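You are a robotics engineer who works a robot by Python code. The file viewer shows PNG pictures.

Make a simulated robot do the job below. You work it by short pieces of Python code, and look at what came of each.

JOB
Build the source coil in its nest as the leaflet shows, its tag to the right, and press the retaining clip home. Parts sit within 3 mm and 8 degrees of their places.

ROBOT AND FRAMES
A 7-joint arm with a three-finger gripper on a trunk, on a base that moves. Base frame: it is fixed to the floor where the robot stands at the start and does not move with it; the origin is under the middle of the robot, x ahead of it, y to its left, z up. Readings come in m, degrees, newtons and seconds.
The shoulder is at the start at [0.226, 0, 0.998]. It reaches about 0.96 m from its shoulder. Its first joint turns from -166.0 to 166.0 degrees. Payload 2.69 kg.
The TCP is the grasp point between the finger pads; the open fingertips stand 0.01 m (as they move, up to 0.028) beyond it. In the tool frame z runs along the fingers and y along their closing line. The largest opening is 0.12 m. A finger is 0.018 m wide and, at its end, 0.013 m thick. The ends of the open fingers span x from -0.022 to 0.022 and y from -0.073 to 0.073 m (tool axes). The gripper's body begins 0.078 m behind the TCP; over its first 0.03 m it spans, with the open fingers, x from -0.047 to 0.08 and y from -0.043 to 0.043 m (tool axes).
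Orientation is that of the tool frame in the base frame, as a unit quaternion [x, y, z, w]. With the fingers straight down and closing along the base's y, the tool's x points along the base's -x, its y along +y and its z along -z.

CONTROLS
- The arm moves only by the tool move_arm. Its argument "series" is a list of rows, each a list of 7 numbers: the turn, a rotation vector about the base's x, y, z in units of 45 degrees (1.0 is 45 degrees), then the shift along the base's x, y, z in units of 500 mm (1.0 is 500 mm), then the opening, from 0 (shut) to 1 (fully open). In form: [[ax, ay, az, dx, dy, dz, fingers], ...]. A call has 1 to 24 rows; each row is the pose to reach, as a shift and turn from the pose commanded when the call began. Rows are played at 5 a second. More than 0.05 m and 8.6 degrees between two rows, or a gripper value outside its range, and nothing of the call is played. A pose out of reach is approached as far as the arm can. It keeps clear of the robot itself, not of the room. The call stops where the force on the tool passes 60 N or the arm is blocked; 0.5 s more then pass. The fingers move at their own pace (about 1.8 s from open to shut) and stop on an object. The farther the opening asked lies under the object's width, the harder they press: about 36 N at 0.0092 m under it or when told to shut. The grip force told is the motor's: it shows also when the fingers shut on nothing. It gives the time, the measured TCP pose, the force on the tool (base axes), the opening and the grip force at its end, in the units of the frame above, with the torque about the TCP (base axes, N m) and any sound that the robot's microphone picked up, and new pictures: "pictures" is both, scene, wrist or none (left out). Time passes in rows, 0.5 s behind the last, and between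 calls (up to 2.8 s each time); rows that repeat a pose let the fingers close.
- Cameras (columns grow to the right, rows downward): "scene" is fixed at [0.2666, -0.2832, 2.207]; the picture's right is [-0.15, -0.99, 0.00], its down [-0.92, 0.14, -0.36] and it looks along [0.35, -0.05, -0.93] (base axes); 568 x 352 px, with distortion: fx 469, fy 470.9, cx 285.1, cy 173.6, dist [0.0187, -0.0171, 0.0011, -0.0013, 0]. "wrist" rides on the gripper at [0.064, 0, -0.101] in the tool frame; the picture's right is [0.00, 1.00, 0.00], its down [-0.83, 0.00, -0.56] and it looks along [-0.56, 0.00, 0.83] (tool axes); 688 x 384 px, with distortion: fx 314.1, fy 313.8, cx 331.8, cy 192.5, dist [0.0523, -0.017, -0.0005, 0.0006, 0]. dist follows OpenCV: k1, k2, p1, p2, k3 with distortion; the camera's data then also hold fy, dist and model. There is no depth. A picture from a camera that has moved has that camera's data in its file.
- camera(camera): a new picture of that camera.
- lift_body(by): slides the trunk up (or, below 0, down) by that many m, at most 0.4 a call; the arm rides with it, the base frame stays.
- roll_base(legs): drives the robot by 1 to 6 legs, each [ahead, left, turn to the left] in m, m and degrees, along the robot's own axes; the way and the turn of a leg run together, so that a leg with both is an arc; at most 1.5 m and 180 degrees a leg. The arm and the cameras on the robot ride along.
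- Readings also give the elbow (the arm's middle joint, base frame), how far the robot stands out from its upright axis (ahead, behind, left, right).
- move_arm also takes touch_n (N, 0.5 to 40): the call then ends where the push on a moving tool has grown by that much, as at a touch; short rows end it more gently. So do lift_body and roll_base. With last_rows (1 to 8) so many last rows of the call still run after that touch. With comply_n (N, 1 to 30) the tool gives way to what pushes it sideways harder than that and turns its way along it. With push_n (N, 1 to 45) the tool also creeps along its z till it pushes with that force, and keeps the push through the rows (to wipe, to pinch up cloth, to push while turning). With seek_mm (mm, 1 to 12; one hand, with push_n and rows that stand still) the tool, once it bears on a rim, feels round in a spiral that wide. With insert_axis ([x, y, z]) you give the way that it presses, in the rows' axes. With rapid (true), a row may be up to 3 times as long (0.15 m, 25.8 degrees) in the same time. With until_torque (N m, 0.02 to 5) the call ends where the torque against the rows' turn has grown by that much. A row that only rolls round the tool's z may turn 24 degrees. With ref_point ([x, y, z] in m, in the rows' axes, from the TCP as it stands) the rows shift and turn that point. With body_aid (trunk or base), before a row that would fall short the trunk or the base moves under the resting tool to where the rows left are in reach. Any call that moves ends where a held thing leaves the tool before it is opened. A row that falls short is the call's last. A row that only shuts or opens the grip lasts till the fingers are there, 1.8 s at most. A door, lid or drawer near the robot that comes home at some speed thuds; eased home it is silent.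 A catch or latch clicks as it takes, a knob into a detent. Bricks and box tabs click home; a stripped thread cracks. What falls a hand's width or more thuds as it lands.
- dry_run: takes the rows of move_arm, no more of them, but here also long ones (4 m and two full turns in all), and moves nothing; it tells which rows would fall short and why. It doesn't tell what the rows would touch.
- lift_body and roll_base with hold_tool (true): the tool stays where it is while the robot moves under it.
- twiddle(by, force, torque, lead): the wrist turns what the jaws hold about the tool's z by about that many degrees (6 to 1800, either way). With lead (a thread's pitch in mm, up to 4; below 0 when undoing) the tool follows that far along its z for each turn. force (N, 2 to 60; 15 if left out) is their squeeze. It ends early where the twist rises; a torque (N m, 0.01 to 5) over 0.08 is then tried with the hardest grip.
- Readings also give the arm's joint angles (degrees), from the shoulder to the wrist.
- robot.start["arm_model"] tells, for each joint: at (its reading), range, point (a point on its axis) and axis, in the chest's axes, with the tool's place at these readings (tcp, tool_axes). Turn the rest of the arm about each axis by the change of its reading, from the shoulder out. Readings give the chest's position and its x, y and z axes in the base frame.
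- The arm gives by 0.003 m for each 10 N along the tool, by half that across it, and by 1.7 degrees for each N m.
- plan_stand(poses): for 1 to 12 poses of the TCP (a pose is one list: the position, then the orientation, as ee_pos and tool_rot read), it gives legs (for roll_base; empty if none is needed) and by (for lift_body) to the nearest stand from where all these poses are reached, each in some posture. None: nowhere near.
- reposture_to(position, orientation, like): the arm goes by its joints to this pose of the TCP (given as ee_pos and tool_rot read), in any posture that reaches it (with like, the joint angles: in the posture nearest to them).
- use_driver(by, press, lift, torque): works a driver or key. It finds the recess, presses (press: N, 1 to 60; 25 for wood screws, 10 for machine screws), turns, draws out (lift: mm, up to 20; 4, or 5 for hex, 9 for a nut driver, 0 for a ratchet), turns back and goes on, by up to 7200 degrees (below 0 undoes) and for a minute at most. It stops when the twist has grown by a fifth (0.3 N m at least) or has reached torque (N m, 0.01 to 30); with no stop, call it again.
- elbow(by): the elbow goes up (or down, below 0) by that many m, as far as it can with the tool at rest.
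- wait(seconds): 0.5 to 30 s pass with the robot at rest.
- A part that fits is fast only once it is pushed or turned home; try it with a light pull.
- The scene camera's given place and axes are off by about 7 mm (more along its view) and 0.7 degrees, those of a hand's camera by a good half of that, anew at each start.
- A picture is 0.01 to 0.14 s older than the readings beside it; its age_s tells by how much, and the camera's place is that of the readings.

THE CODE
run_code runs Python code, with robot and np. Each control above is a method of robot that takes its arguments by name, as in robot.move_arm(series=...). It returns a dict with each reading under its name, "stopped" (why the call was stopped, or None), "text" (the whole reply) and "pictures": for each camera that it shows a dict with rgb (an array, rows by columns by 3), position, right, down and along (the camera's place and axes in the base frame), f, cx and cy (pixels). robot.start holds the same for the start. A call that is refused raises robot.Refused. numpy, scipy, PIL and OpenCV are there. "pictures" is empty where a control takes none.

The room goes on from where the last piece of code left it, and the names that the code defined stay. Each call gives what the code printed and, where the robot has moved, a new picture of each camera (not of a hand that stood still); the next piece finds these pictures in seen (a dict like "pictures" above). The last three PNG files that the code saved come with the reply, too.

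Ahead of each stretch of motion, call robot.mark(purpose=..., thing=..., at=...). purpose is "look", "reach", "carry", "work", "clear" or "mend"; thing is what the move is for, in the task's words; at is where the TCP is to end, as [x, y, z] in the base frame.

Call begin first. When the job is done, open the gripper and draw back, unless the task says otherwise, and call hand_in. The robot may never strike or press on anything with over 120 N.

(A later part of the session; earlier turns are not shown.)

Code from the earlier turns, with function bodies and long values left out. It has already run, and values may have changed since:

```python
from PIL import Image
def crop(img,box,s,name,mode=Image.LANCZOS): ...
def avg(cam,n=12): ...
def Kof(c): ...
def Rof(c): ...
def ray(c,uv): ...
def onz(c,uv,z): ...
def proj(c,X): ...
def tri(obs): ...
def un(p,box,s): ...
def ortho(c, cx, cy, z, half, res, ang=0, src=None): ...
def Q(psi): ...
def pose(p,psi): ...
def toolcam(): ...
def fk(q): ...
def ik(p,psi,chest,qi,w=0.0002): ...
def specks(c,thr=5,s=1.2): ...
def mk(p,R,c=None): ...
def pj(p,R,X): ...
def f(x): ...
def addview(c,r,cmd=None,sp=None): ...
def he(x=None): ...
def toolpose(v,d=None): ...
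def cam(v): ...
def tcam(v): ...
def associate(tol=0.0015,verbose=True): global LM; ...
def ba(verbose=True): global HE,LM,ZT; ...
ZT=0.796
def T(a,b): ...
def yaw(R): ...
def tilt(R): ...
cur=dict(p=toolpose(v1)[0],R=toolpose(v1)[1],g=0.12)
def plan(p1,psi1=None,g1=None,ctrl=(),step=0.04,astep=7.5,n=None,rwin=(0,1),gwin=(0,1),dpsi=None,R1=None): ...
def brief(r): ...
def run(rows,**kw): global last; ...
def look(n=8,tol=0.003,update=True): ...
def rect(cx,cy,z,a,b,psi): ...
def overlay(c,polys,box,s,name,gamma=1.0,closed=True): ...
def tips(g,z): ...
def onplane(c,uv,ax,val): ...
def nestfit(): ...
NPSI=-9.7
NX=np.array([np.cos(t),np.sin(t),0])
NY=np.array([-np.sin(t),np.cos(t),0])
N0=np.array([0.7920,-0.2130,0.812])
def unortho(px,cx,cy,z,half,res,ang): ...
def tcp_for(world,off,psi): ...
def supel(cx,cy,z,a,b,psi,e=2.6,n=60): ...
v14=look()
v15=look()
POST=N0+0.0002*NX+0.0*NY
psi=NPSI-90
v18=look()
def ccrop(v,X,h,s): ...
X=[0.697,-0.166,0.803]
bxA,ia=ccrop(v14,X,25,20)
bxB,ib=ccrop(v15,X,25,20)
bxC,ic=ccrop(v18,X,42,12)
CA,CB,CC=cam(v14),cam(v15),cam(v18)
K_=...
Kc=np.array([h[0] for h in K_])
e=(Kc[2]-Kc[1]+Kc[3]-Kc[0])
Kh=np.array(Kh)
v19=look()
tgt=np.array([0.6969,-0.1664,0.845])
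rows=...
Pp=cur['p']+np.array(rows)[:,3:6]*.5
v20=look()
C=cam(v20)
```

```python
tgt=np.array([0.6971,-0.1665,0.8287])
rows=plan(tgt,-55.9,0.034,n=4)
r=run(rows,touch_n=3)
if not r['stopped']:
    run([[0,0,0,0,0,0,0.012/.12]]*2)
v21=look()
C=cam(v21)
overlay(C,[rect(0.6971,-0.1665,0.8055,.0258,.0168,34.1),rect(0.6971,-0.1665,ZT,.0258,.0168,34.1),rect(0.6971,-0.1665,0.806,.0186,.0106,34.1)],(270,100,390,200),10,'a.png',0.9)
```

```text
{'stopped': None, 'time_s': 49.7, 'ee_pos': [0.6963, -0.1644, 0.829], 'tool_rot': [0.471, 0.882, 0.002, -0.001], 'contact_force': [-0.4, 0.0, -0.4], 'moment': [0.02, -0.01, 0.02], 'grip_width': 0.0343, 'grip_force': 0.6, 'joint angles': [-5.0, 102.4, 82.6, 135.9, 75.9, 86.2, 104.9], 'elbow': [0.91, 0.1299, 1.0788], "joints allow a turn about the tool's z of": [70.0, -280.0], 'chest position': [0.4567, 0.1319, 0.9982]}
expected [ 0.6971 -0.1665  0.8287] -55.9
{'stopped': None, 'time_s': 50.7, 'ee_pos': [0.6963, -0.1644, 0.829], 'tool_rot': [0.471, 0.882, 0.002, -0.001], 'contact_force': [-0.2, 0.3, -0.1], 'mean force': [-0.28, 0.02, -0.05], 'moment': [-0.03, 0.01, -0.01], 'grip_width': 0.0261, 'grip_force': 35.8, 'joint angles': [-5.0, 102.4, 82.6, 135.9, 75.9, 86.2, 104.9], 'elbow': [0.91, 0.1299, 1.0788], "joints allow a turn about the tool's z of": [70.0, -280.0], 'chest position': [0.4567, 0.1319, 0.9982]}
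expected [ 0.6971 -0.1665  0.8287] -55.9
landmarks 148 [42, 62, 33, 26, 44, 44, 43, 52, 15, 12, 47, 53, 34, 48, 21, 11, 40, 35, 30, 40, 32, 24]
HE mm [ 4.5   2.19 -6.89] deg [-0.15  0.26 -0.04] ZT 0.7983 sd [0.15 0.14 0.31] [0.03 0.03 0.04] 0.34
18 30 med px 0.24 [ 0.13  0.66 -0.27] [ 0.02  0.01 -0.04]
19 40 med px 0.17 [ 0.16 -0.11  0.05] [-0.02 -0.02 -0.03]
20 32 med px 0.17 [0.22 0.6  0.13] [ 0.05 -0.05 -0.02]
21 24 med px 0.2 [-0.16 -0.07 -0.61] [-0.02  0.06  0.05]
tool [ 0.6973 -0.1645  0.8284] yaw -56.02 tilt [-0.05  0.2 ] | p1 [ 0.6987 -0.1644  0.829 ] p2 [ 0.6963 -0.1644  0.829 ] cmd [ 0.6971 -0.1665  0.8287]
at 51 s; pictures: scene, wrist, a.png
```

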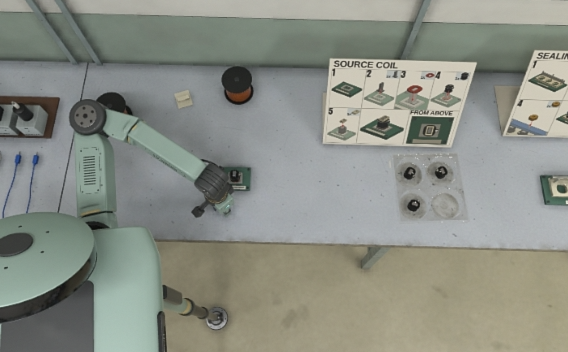

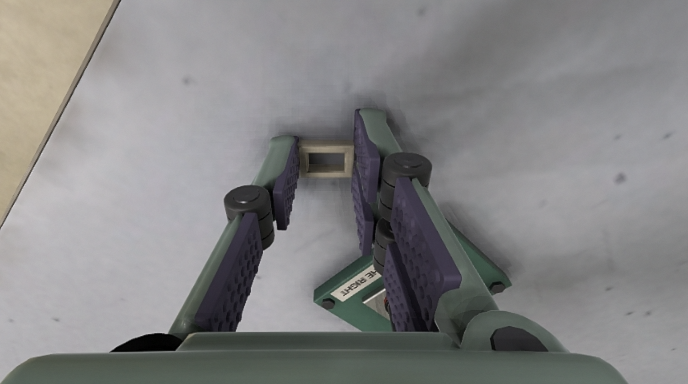

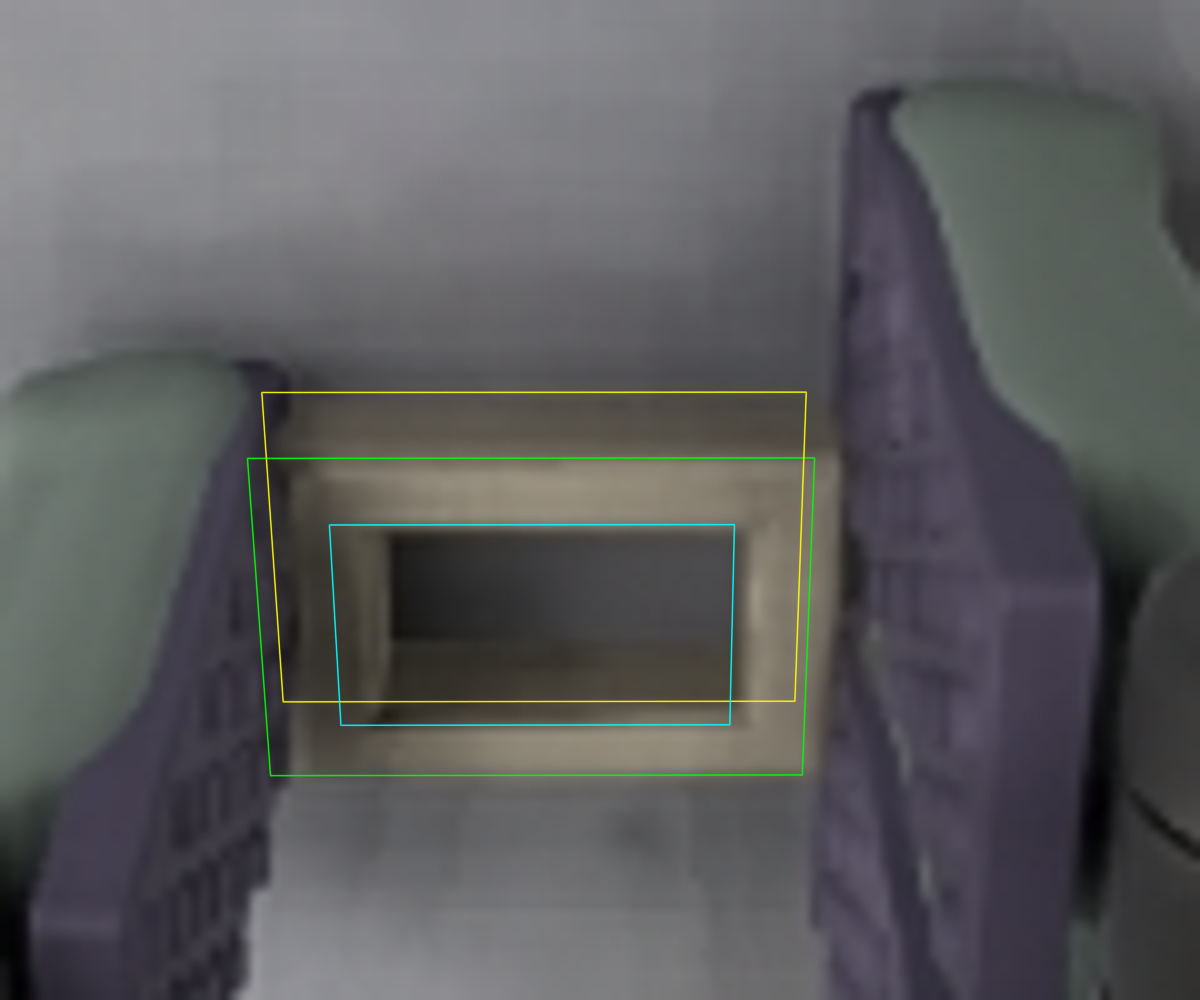

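```python
TC=tcam(v21); b=(270,100); p21,_=toolpose(v21); zt_k=p21[2]-0.806; zb_k=p21[2]-ZT
hk=onplane(TC,[un(p,b,10) for p in((368,523),(768,523),(762,726),(376,726))],2,zt_k);print(hk,hk.mean(0),zb_k)
print(onplane(TC,[un(p,b,10) for p in((560,456),(560,776))],2,zt_k+0.0005),onplane(TC,[un(p,b,10) for p in((560,392),)],2,zb_k),onplane(TC,[un(p,b,10) for p in((389,560),(748,560))],2,zt_k+0.001))
offk=np.array([hk.mean(0)[0],0.0001,zb_k])
POST=N0-0.0001*NX-0.0001*NY; POST[2]=0.8488
tgt=tcp_for(POST+[0,0,0.004],offk,psi); print(tgt)
robot.mark(purpose="carry",thing="retaining clip",at=[float(tgt[0]),float(tgt[1]),0.878])
rows=plan(tgt,psi,None,ctrl=[cur['p']+[0,0,0.115],tgt+[0,0,0.05],tgt+[0,0,0.03]],rwin=(0.1,0.85),step=0.026,astep=8.3)
Pp=cur['p']+np.array(rows)[:,3:6]*.5; print(np.c_[np.linalg.norm(Pp[:,:2]-POST[:2],axis=1),Pp[:,2]-0.030].T)
run(rows)
v22=look()
C=cam(v22); print(POST-(cur['p']+cur['R']@offk))
overlay(C,[rect(*POST,.0164,.0088,NPSI),supel(POST[0],POST[1],0.8405,.0314,.029,NPSI)],(270,100,390,200),10,'a.png',0.7)
```

```text
[[ 0.0037 -0.0089  0.0224]
 [ 0.0037  0.0095  0.0224]
 [-0.007   0.0095  0.0224]
 [-0.007  -0.0089  0.0224]] [-0.0017  0.0003  0.0224] 0.030111167412486428
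[[ 0.0069 -0.      0.0229]
 [-0.0101 -0.0002  0.0229]] [[ 0.0067 -0.0001  0.0301]] [[ 0.0013 -0.0081  0.0234]
 [ 0.0013  0.0087  0.0234]]
[ 0.7921 -0.2114  0.8829]
[[0.1059 0.1037 0.0978 0.0863 0.0685 0.0463 0.0238 0.0068 0.0018 0.0017]
 [0.8098 0.8261 0.8455 0.865  0.8809 0.8897 0.8897 0.8796 0.8644 0.8529]]
{'stopped': None, 'time_s': 53.2, 'ee_pos': [0.7938, -0.2131, 0.8825], 'tool_rot': [0.765, 0.644, 0.001, 0.0], 'contact_force': [-0.4, -0.2, 0.7], 'moment': [-0.03, 0.0, 0.0], 'grip_width': 0.0261, 'grip_force': 35.8, 'joint angles': [-3.9, 97.3, 75.6, 117.3, 76.8, 99.4, 164.4], 'elbow': [0.9141, 0.126, 1.0504], "joints allow a turn about the tool's z of": [10.0, -340.0], 'chest position': [0.4566, 0.1319, 0.9982]}
expected [ 0.7921 -0.2114  0.8829] -99.7
landmarks 151 [43, 62, 33, 26, 44, 44, 43, 52, 15, 12, 47, 53, 34, 48, 21, 11, 41, 36, 30, 41, 32, 24, 41]
HE mm [ 4.52  2.15 -6.93] deg [-0.14  0.26 -0.04] ZT 0.7983 sd [0.15 0.14 0.3 ] [0.02 0.03 0.04] 0.34
19 41 med px 0.18 [ 0.12 -0.19  0.04] [-0.02 -0.02 -0.03]
20 32 med px 0.18 [0.22 0.57 0.12] [ 0.06 -0.05 -0.02]
21 24 med px 0.21 [-0.18 -0.11 -0.62] [-0.01  0.06  0.05]
22 41 med px 0.14 [0.1  0.62 0.63] [0.03 0.01 0.01]
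tool [ 0.7936 -0.2122  0.8827] yaw -99.72 tilt [0.09 0.15] | p1 [ 0.7932 -0.2125  0.8816] p2 [ 0.7938 -0.2131  0.8825] cmd [ 0.7921 -0.2114  0.8829]
[-0.0016  0.0007 -0.0038]
at 53 s; pictures: scene, wrist, a.png
```

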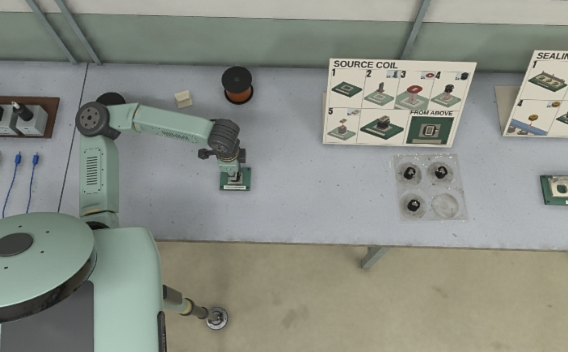

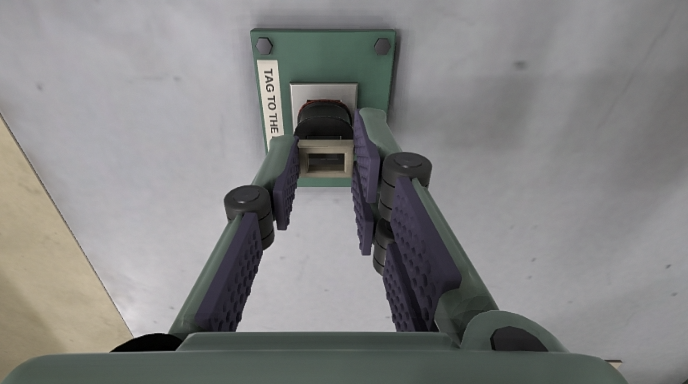

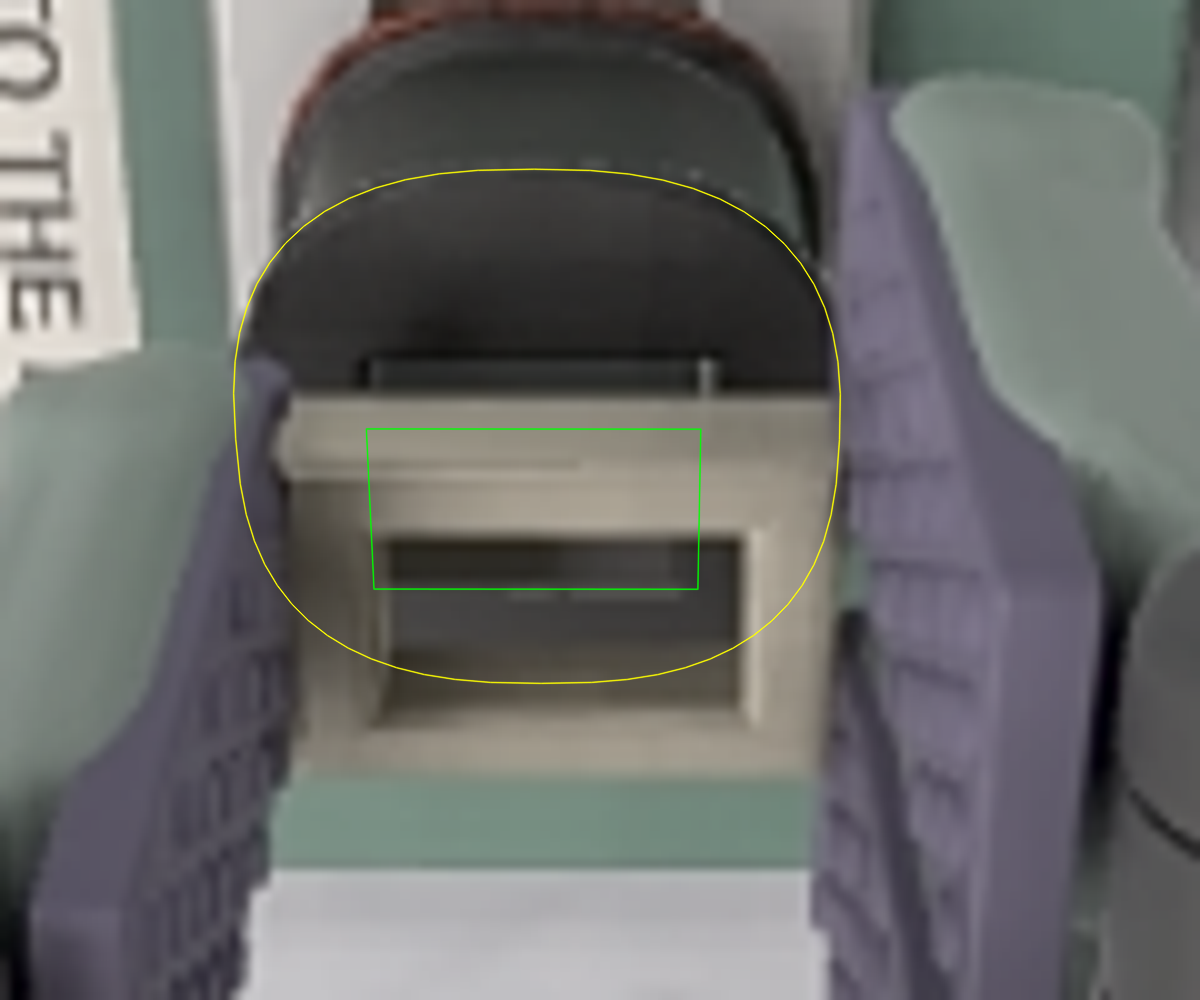

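```python
POST=N0+0.0002*NX-0.0002*NY; POST[2]=0.8488; offk=np.array([-0.0017,0.0003,zb_k])
d=POST-(cur['p']+cur['R']@offk); print(d)
g=0.012/0.12
rows=[[0,0,0,d[0]*0.9/.5,d[1]*0.7/.5,dz/.5,g] for dz in(-0.001,-0.0022,-0.0032)]
r=run([list(map(float,x)) for x in rows],touch_n=4)
v23=look()
C=cam(v23); print(POST-(cur['p']+cur['R']@offk))
overlay(C,[rect(*POST,.0164,.0088,NPSI),rect(POST[0],POST[1],0.8405,.0164,.0088,NPSI)],(270,100,390,200),10,'a.png',0.7)
```

```text
[-0.0015  0.0006 -0.0038]
{'stopped': None, 'time_s': 53.9, 'ee_pos': [0.7912, -0.2121, 0.8785], 'tool_rot': [0.765, 0.644, 0.0, -0.001], 'contact_force': [0.6, 0.6, 0.6], 'moment': [-0.01, -0.02, 0.01], 'grip_width': 0.0261, 'grip_force': 36.4, 'joint angles': [-3.7, 97.1, 75.9, 117.6, 77.1, 99.1, 164.0], 'elbow': [0.9143, 0.1193, 1.0507], "joints allow a turn about the tool's z of": [10.0, -340.0], 'chest position': [0.4567, 0.132, 0.9982]}
expected [ 0.7923 -0.2118  0.8795] -99.72
landmarks 155 [43, 62, 33, 26, 44, 44, 43, 52, 15, 12, 47, 53, 34, 48, 21, 11, 41, 36, 30, 40, 32, 24, 45, 41]
HE mm [ 4.49  2.14 -6.91] deg [-0.14  0.26 -0.04] ZT 0.7982 sd [0.14 0.14 0.3 ] [0.02 0.03 0.04] 0.34
20 32 med px 0.18 [0.24 0.6  0.1 ] [ 0.05 -0.05 -0.02]
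21 24 med px 0.22 [-0.16 -0.08 -0.64] [-0.01  0.06  0.05]
22 45 med px 0.14 [0.15 0.66 0.57] [0.02 0.02 0.  ]
23 41 med px 0.15 [-0.42 -0.34  0.57] [ 0.02 -0.03  0.01]
tool [ 0.7915 -0.2126  0.8792] yaw -99.68 tilt [0.02 0.09] | p1 [ 0.7926 -0.2124  0.8787] p2 [ 0.7912 -0.2121  0.8785] cmd [ 0.7923 -0.2118  0.8795]
[ 0.0007  0.001  -0.0003]
at 54 s; pictures: scene, wrist, a.png
```

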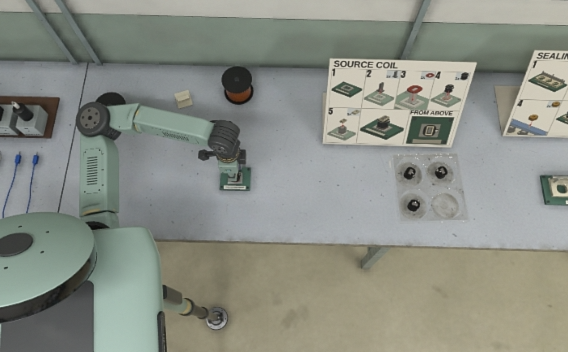

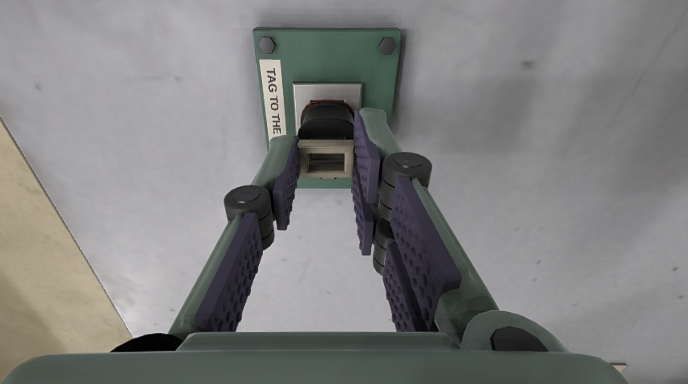

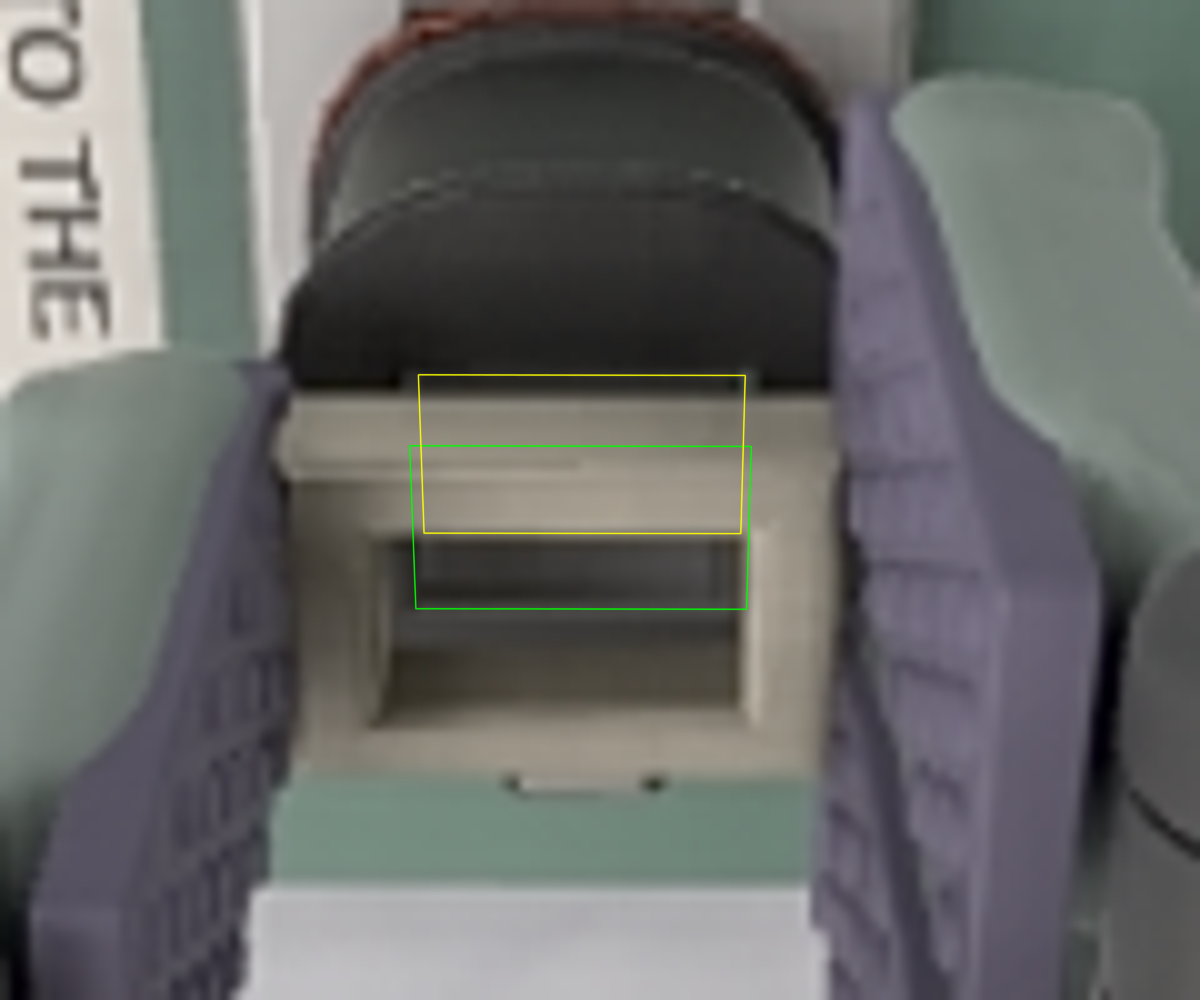

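```python
rows=[[0,0,0,0.0004/.5,0.0008/.5,dz/.5,g] for dz in(-0.0003,-0.0013,-0.0025,-0.004)]
r=run([list(map(float,x)) for x in rows],touch_n=5)
v24=look()
C=cam(v24); print(POST-(cur['p']+cur['R']@offk))
overlay(C,[rect(*POST,.0164,.0088,NPSI),rect(POST[0],POST[1],0.8405,.0164,.0088,NPSI)],(270,100,390,200),10,'a.png',0.7)
```

```text
{'stopped': None, 'time_s': 55.0, 'ee_pos': [0.7905, -0.2129, 0.8751], 'tool_rot': [0.765, 0.644, 0.0, -0.001], 'contact_force': [-0.6, 0.2, 0.3], 'moment': [-0.02, 0.01, -0.01], 'grip_width': 0.0261, 'grip_force': 36.0, 'joint angles': [-3.8, 96.8, 76.4, 117.8, 77.4, 98.9, 164.0], 'elbow': [0.9138, 0.1206, 1.0487], "joints allow a turn about the tool's z of": [10.0, -340.0], 'chest position': [0.4567, 0.1319, 0.9982]}
expected [ 0.7919 -0.2118  0.8752] -99.68
landmarks 158 [43, 62, 33, 26, 44, 44, 44, 52, 15, 12, 47, 53, 34, 48, 21, 11, 41, 37, 30, 40, 32, 24, 47, 41, 41]
HE mm [ 4.53  2.14 -6.95] deg [-0.14  0.26 -0.04] ZT 0.7982 sd [0.14 0.14 0.3 ] [0.02 0.03 0.04] 0.34
21 24 med px 0.24 [-0.19 -0.11 -0.64] [-0.01  0.07  0.04]
22 47 med px 0.14 [0.05 0.59 0.55] [0.02 0.03 0.  ]
23 41 med px 0.16 [-0.48 -0.4   0.56] [ 0.02 -0.02  0.01]
24 41 med px 0.17 [0.64 0.6  0.15] [ 0.04 -0.06  0.02]
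tool [ 0.7914 -0.2125  0.8753] yaw -99.68 tilt [0.01 0.15] | p1 [ 0.7909 -0.2133  0.8752] p2 [ 0.7905 -0.2129  0.8751] cmd [ 0.7919 -0.2118  0.8752]
[0.0008 0.0009 0.0036]
at 55 s; pictures: scene, wrist, a.png
```

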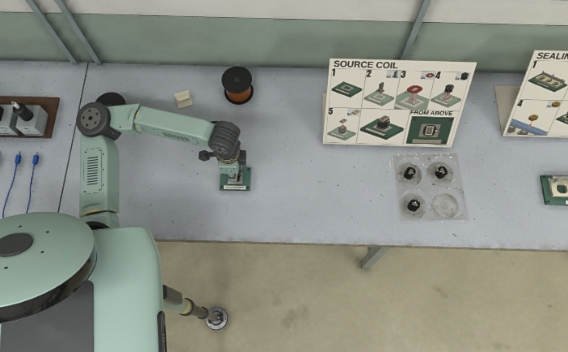

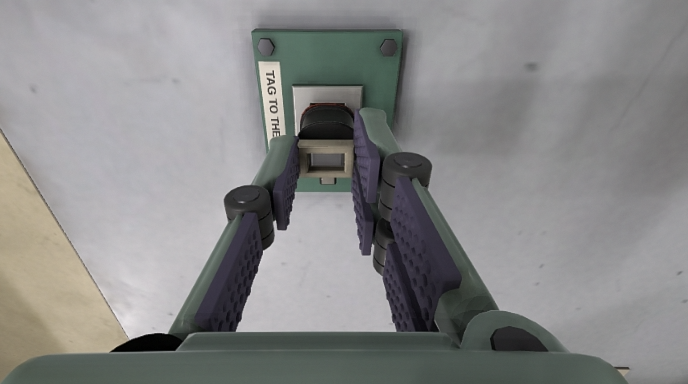

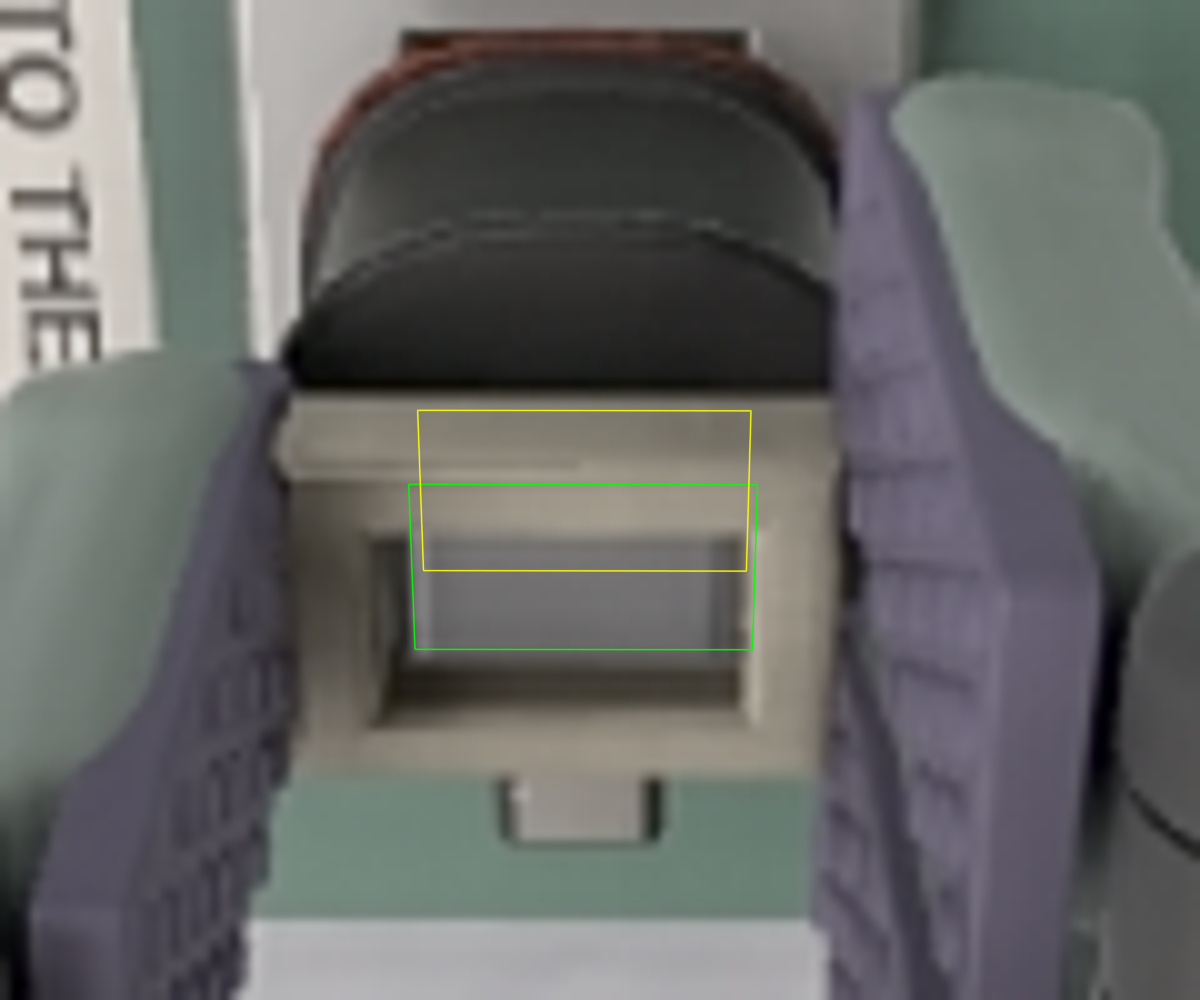

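```python
robot.mark(purpose="work",thing="retaining clip",at=[0.7919,-0.2120,0.8705])
rows=[[0,0,0,0.0004/.5,0.0003/.5,dz/.5,g] for dz in(-0.0015,-0.003,-0.0045,-0.006,-0.0075,-0.009,-0.0105,-0.012)]
r=run([list(map(float,x)) for x in rows],touch_n=22); print(r['text'])
cmd_after=cur['p'].copy()
v25=look()
C=cam(v25); print(cur['p']+cur['R']@offk)
overlay(C,[rect(*POST,.0164,.0088,NPSI),rect(POST[0],POST[1],0.8405,.0258,.0168,NPSI)],(270,100,390,200),10,'a.png',0.7)
```

```text
{'stopped': None, 'time_s': 56.8, 'ee_pos': [0.7912, -0.2103, 0.8702], 'tool_rot': [0.765, 0.644, 0.001, 0.001], 'contact_force': [1.2, 2.7, 19.1], 'moment': [0.08, -0.01, 0.0], 'grip_width': 0.0261, 'grip_force': 35.6, 'joint angles': [-4.0, 96.4, 76.8, 118.1, 78.1, 98.5, 164.0], 'elbow': [0.916, 0.1196, 1.0433], "joints allow a turn about the tool's z of": [10.0, -340.0], 'chest position': [0.4555, 0.1335, 0.9985], 'heard': 'snap'}
expected [ 0.7918 -0.2122  0.8633] -99.68
time_s: 56.8
ee_pos: [0.7912, -0.2103, 0.8702]
tool_rot: [0.765, 0.644, 0.001, 0.001]
contact_force: [1.2, 2.7, 19.1]
moment: [0.08, -0.01, 0.0]
grip_width: 0.0261
grip_force: 35.6
joint angles: [-4.0, 96.4, 76.8, 118.1, 78.1, 98.5, 164.0]
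elbow: [0.916, 0.1196, 1.0433]
joints allow a turn about the tool's z of: [10.0, -340.0]
trunk travel left (down, up): [-0.576, 0.038]
robot x, y, heading: [0.3304, 0.1296, 0.0]
stands out: [0.651, 0.306, 0.306, 0.393]
chest position: [0.4555, 0.1335, 0.9985]
chest axes: [[1.0, -0.0001, 0.001], [0.0001, 1.0, -0.0008], [-0.001, 0.0008, 1.0]]
heard: snap
landmarks 158 [43, 62, 33, 26, 44, 44, 44, 52, 15, 12, 47, 53, 34, 48, 21, 11, 41, 37, 30, 40, 32, 24, 47, 41, 41, 38]
HE mm [ 4.5   2.17 -6.92] deg [-0.13  0.26 -0.03] ZT 0.7982 sd [0.14 0.13 0.3 ] [0.02 0.03 0.04] 0.34
22 47 med px 0.16 [0.01 0.64 0.5 ] [0.01 0.03 0.  ]
23 41 med px 0.16 [-0.53 -0.34  0.51] [ 0.01 -0.01  0.01]
24 41 med px 0.16 [0.6  0.66 0.11] [ 0.04 -0.06  0.02]
25 38 med px 0.17 [ 0.46 -0.75  0.66] [ 0.02 -0.05  0.02]
tool [ 0.7917 -0.2117  0.8714] yaw -99.64 tilt [0.22 0.01] | p1 [ 0.7913 -0.2115  0.8713] p2 [ 0.7912 -0.2103  0.8702] cmd [ 0.7918 -0.2122  0.8633]
[ 0.7918 -0.2134  0.8413]
at 57 s; pictures: scene, wrist, a.png
```

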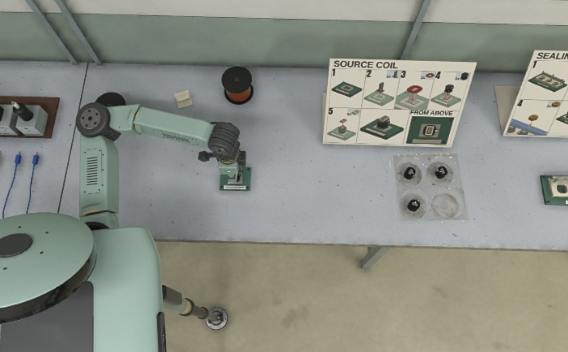

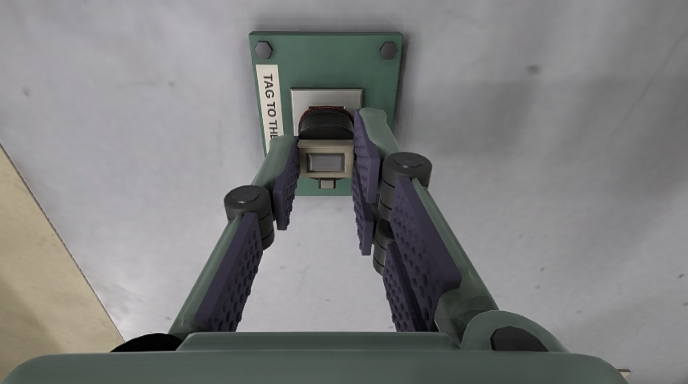

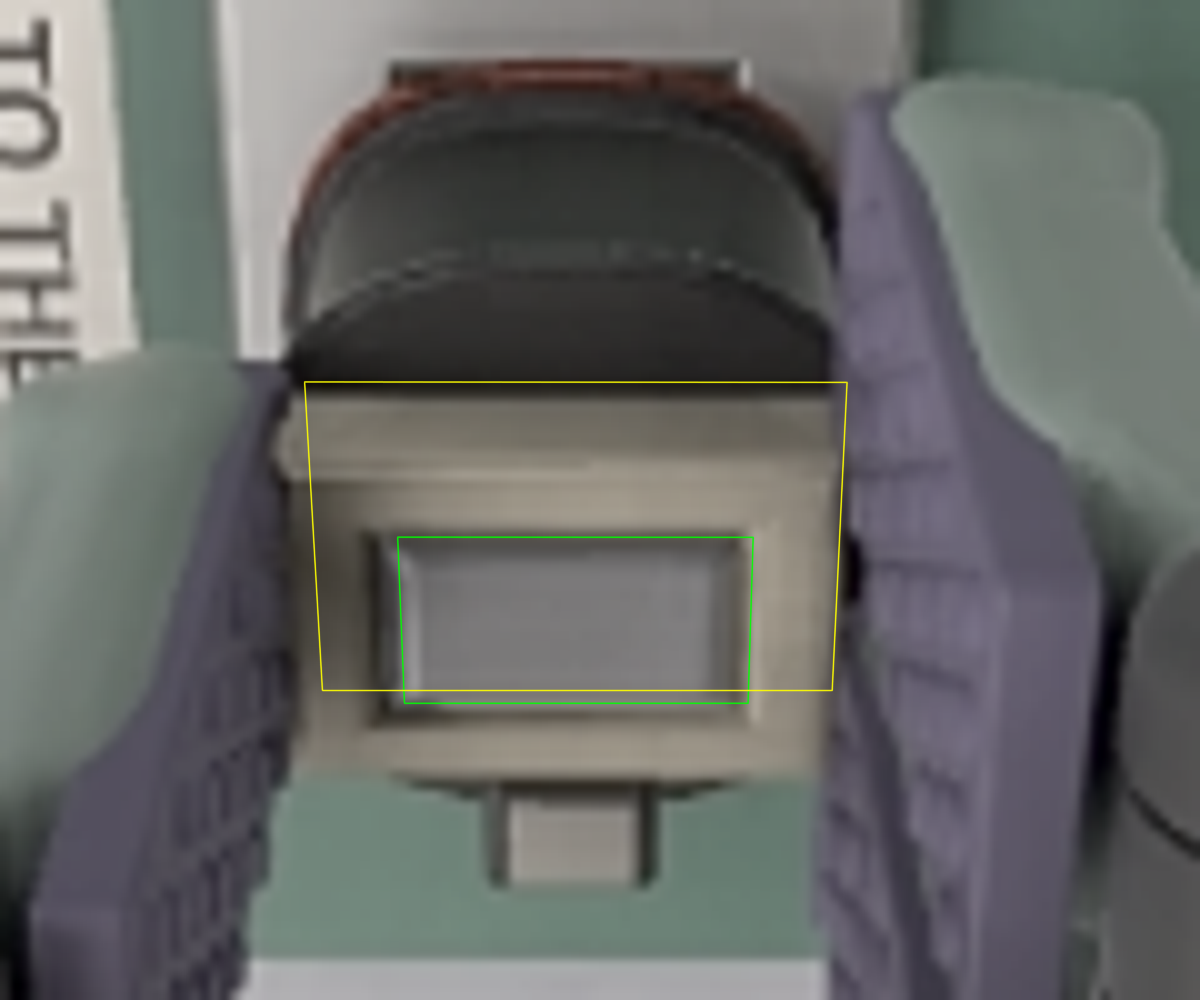

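```python
end=np.array([0.807,-0.123,0.965])
robot.mark(purpose="clear",thing="source coil",at=end.tolist())
cur['p']=np.array([0.7918,-0.2122,0.8633])
rows=[[0,0,0,0,0,0.004/.5,g],[0,0,0,0,0,0.007/.5,g],[0,0,0,0,0,0.0075/.5,0.036/.12],[0,0,0,0,0,0.0075/.5,0.044/.12]]
p_save=cur['p'].copy(); cur['p']=p_save+[0,0,0.0075]; cur['g']=0.044
r2=np.array(plan(end,None,0.12,ctrl=[cur['p']+[0,0,0.05],cur['p']+[0,0.0,0.09]],n=8)); r2[:,5]+=0.0075/.5
cur['p']=p_save
rows=[list(map(float,x)) for x in rows]+r2.tolist()
print(robot.dry_run(series=rows)['text'])
run(rows)
v26=look()
C=cam(v26)
overlay(C,[rect(*POST,.0164,.0088,NPSI),rect(POST[0],POST[1],0.8483,.0258,.0168,NPSI),supel(POST[0],POST[1],0.8405,.0314,.029,NPSI),supel(POST[0],POST[1],0.813,.0315,.030,NPSI)],(275,140,380,240),11,'a.png',0.7)
crop(C['rgb'],(265,135,390,250),9,'b.png',Image.BICUBIC)
S1=avg('scene',8); 
im=np.hstack([np.array(Image.fromarray(S1['rgb']).crop((210,155,262,205)).resize((624,600),Image.BICUBIC)),np.array(Image.fromarray(S1['rgb']).crop((402,105,454,155)).resize((624,600),Image.BICUBIC))])
Image.fromarray(im).save('c.png')
```

```text
every row is in reach
{'stopped': None, 'time_s': 60.0, 'ee_pos': [0.8062, -0.1237, 0.9657], 'tool_rot': [0.764, 0.645, -0.002, 0.002], 'contact_force': [0.4, 0.4, 0.1], 'moment': [0.01, 0.04, 0.0], 'grip_width': 0.12, 'grip_force': 0.0, 'joint angles': [-17.6, 101.5, 62.4, 122.3, 64.7, 105.9, 168.6], 'elbow': [0.8983, 0.2078, 1.0867], "joints allow a turn about the tool's z of": [0.0, -350.0], 'chest position': [0.4576, 0.1332, 0.9978]}
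expected [ 0.807 -0.123  0.965] -99.64
landmarks 161 [43, 63, 33, 26, 44, 44, 44, 52, 15, 12, 47, 52, 34, 48, 21, 11, 41, 37, 30, 40, 34, 24, 47, 42, 41, 38, 58]
HE mm [ 4.52  2.14 -6.96] deg [-0.13  0.26 -0.03] ZT 0.7982 sd [0.13 0.13 0.3 ] [0.02 0.03 0.04] 0.33
23 42 med px 0.14 [-0.51 -0.39  0.56] [ 0.01 -0.02  0.01]
24 41 med px 0.16 [0.62 0.61 0.15] [ 0.03 -0.06  0.01]
25 38 med px 0.17 [ 0.48 -0.79  0.71] [ 0.02 -0.05  0.02]
26 58 med px 0.18 [-0.29  0.71 -0.64] [0.08 0.01 0.01]
tool [ 0.8055 -0.1231  0.9652] yaw -99.56 tilt [-0.02 -0.19] | p1 [ 0.8054 -0.1239  0.9659] p2 [ 0.8062 -0.1237  0.9657] cmd [ 0.807 -0.123  0.965]
at 60 s; pictures: scene, wrist, a.png, b.png, c.png
```

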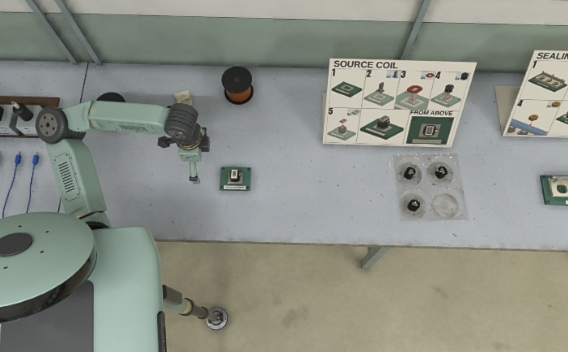

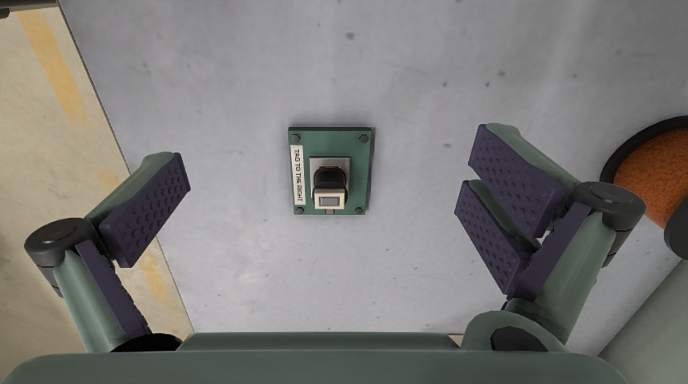

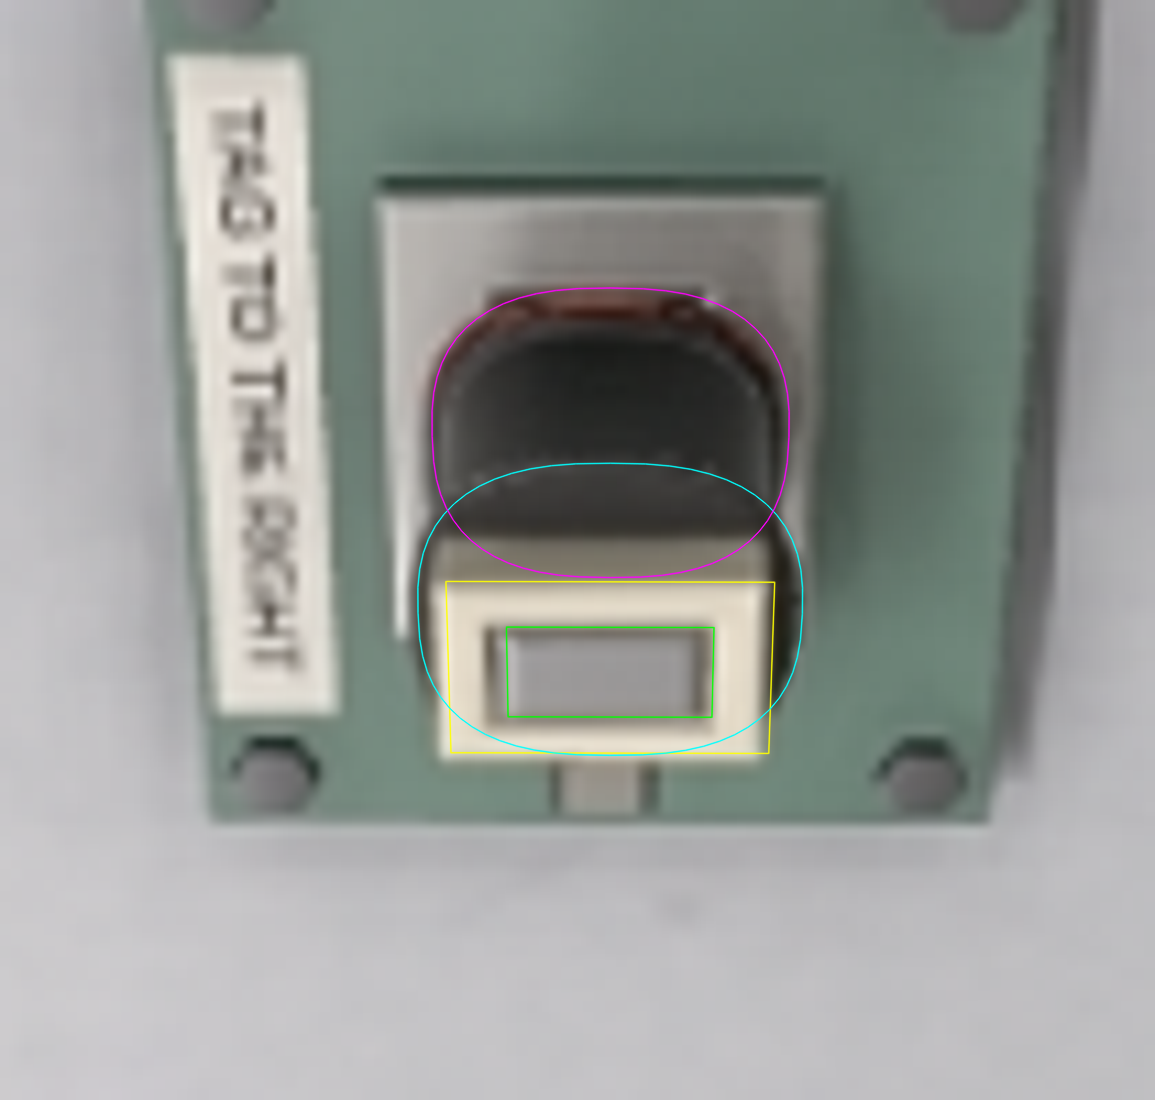

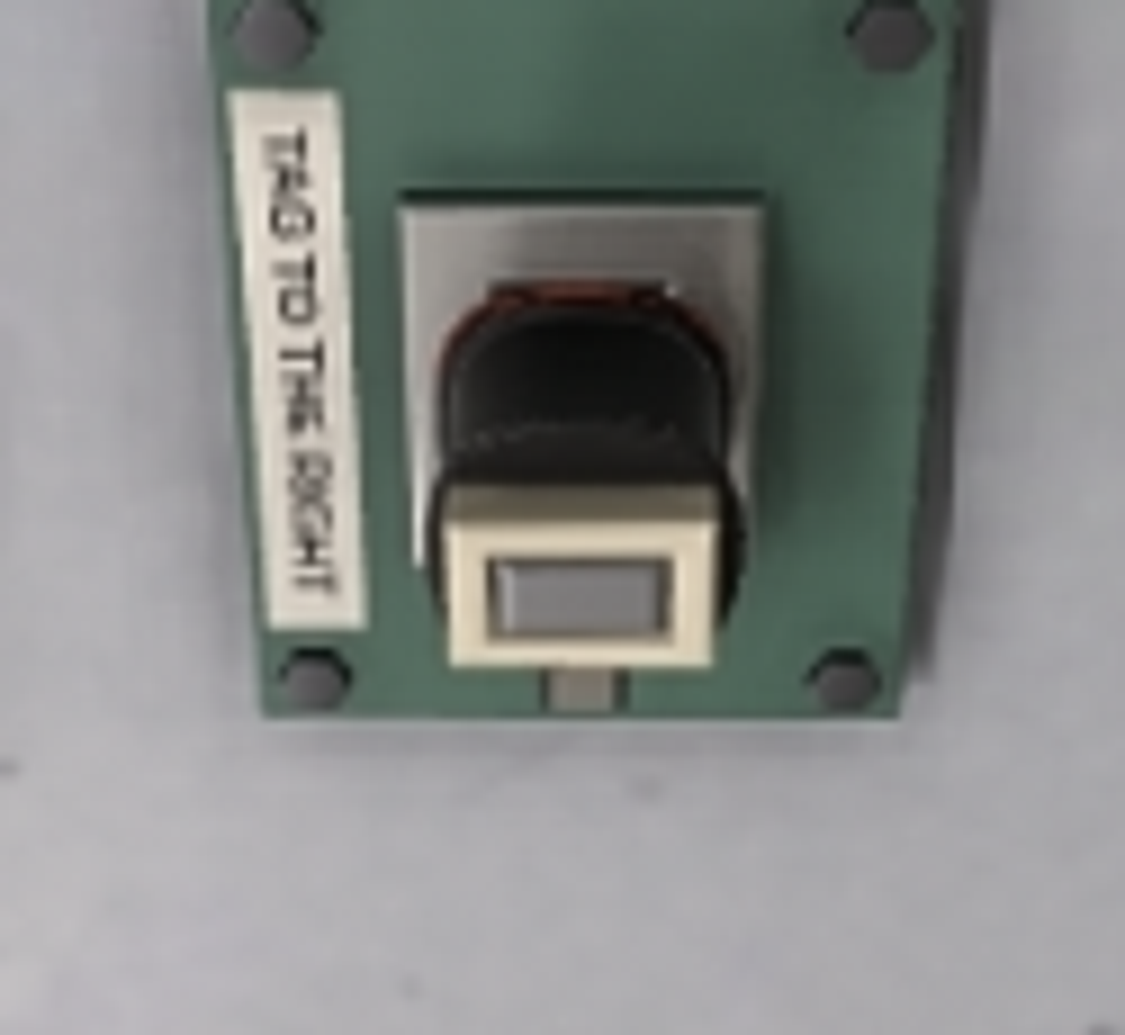

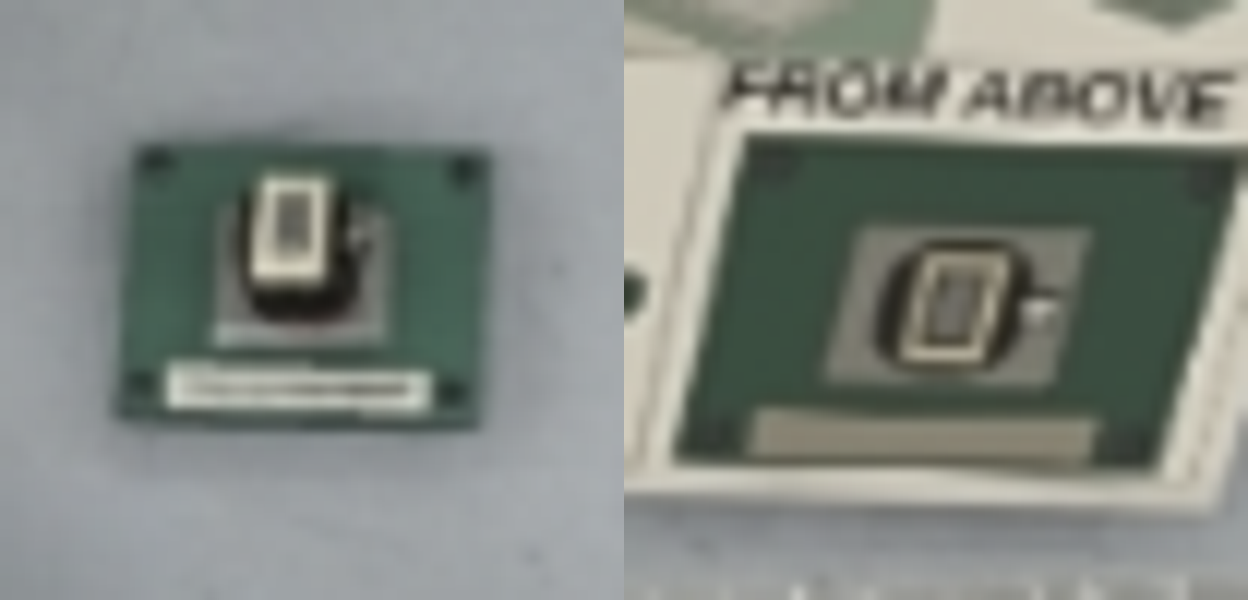

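Request:
hand_in()

```text
Handed in.
```

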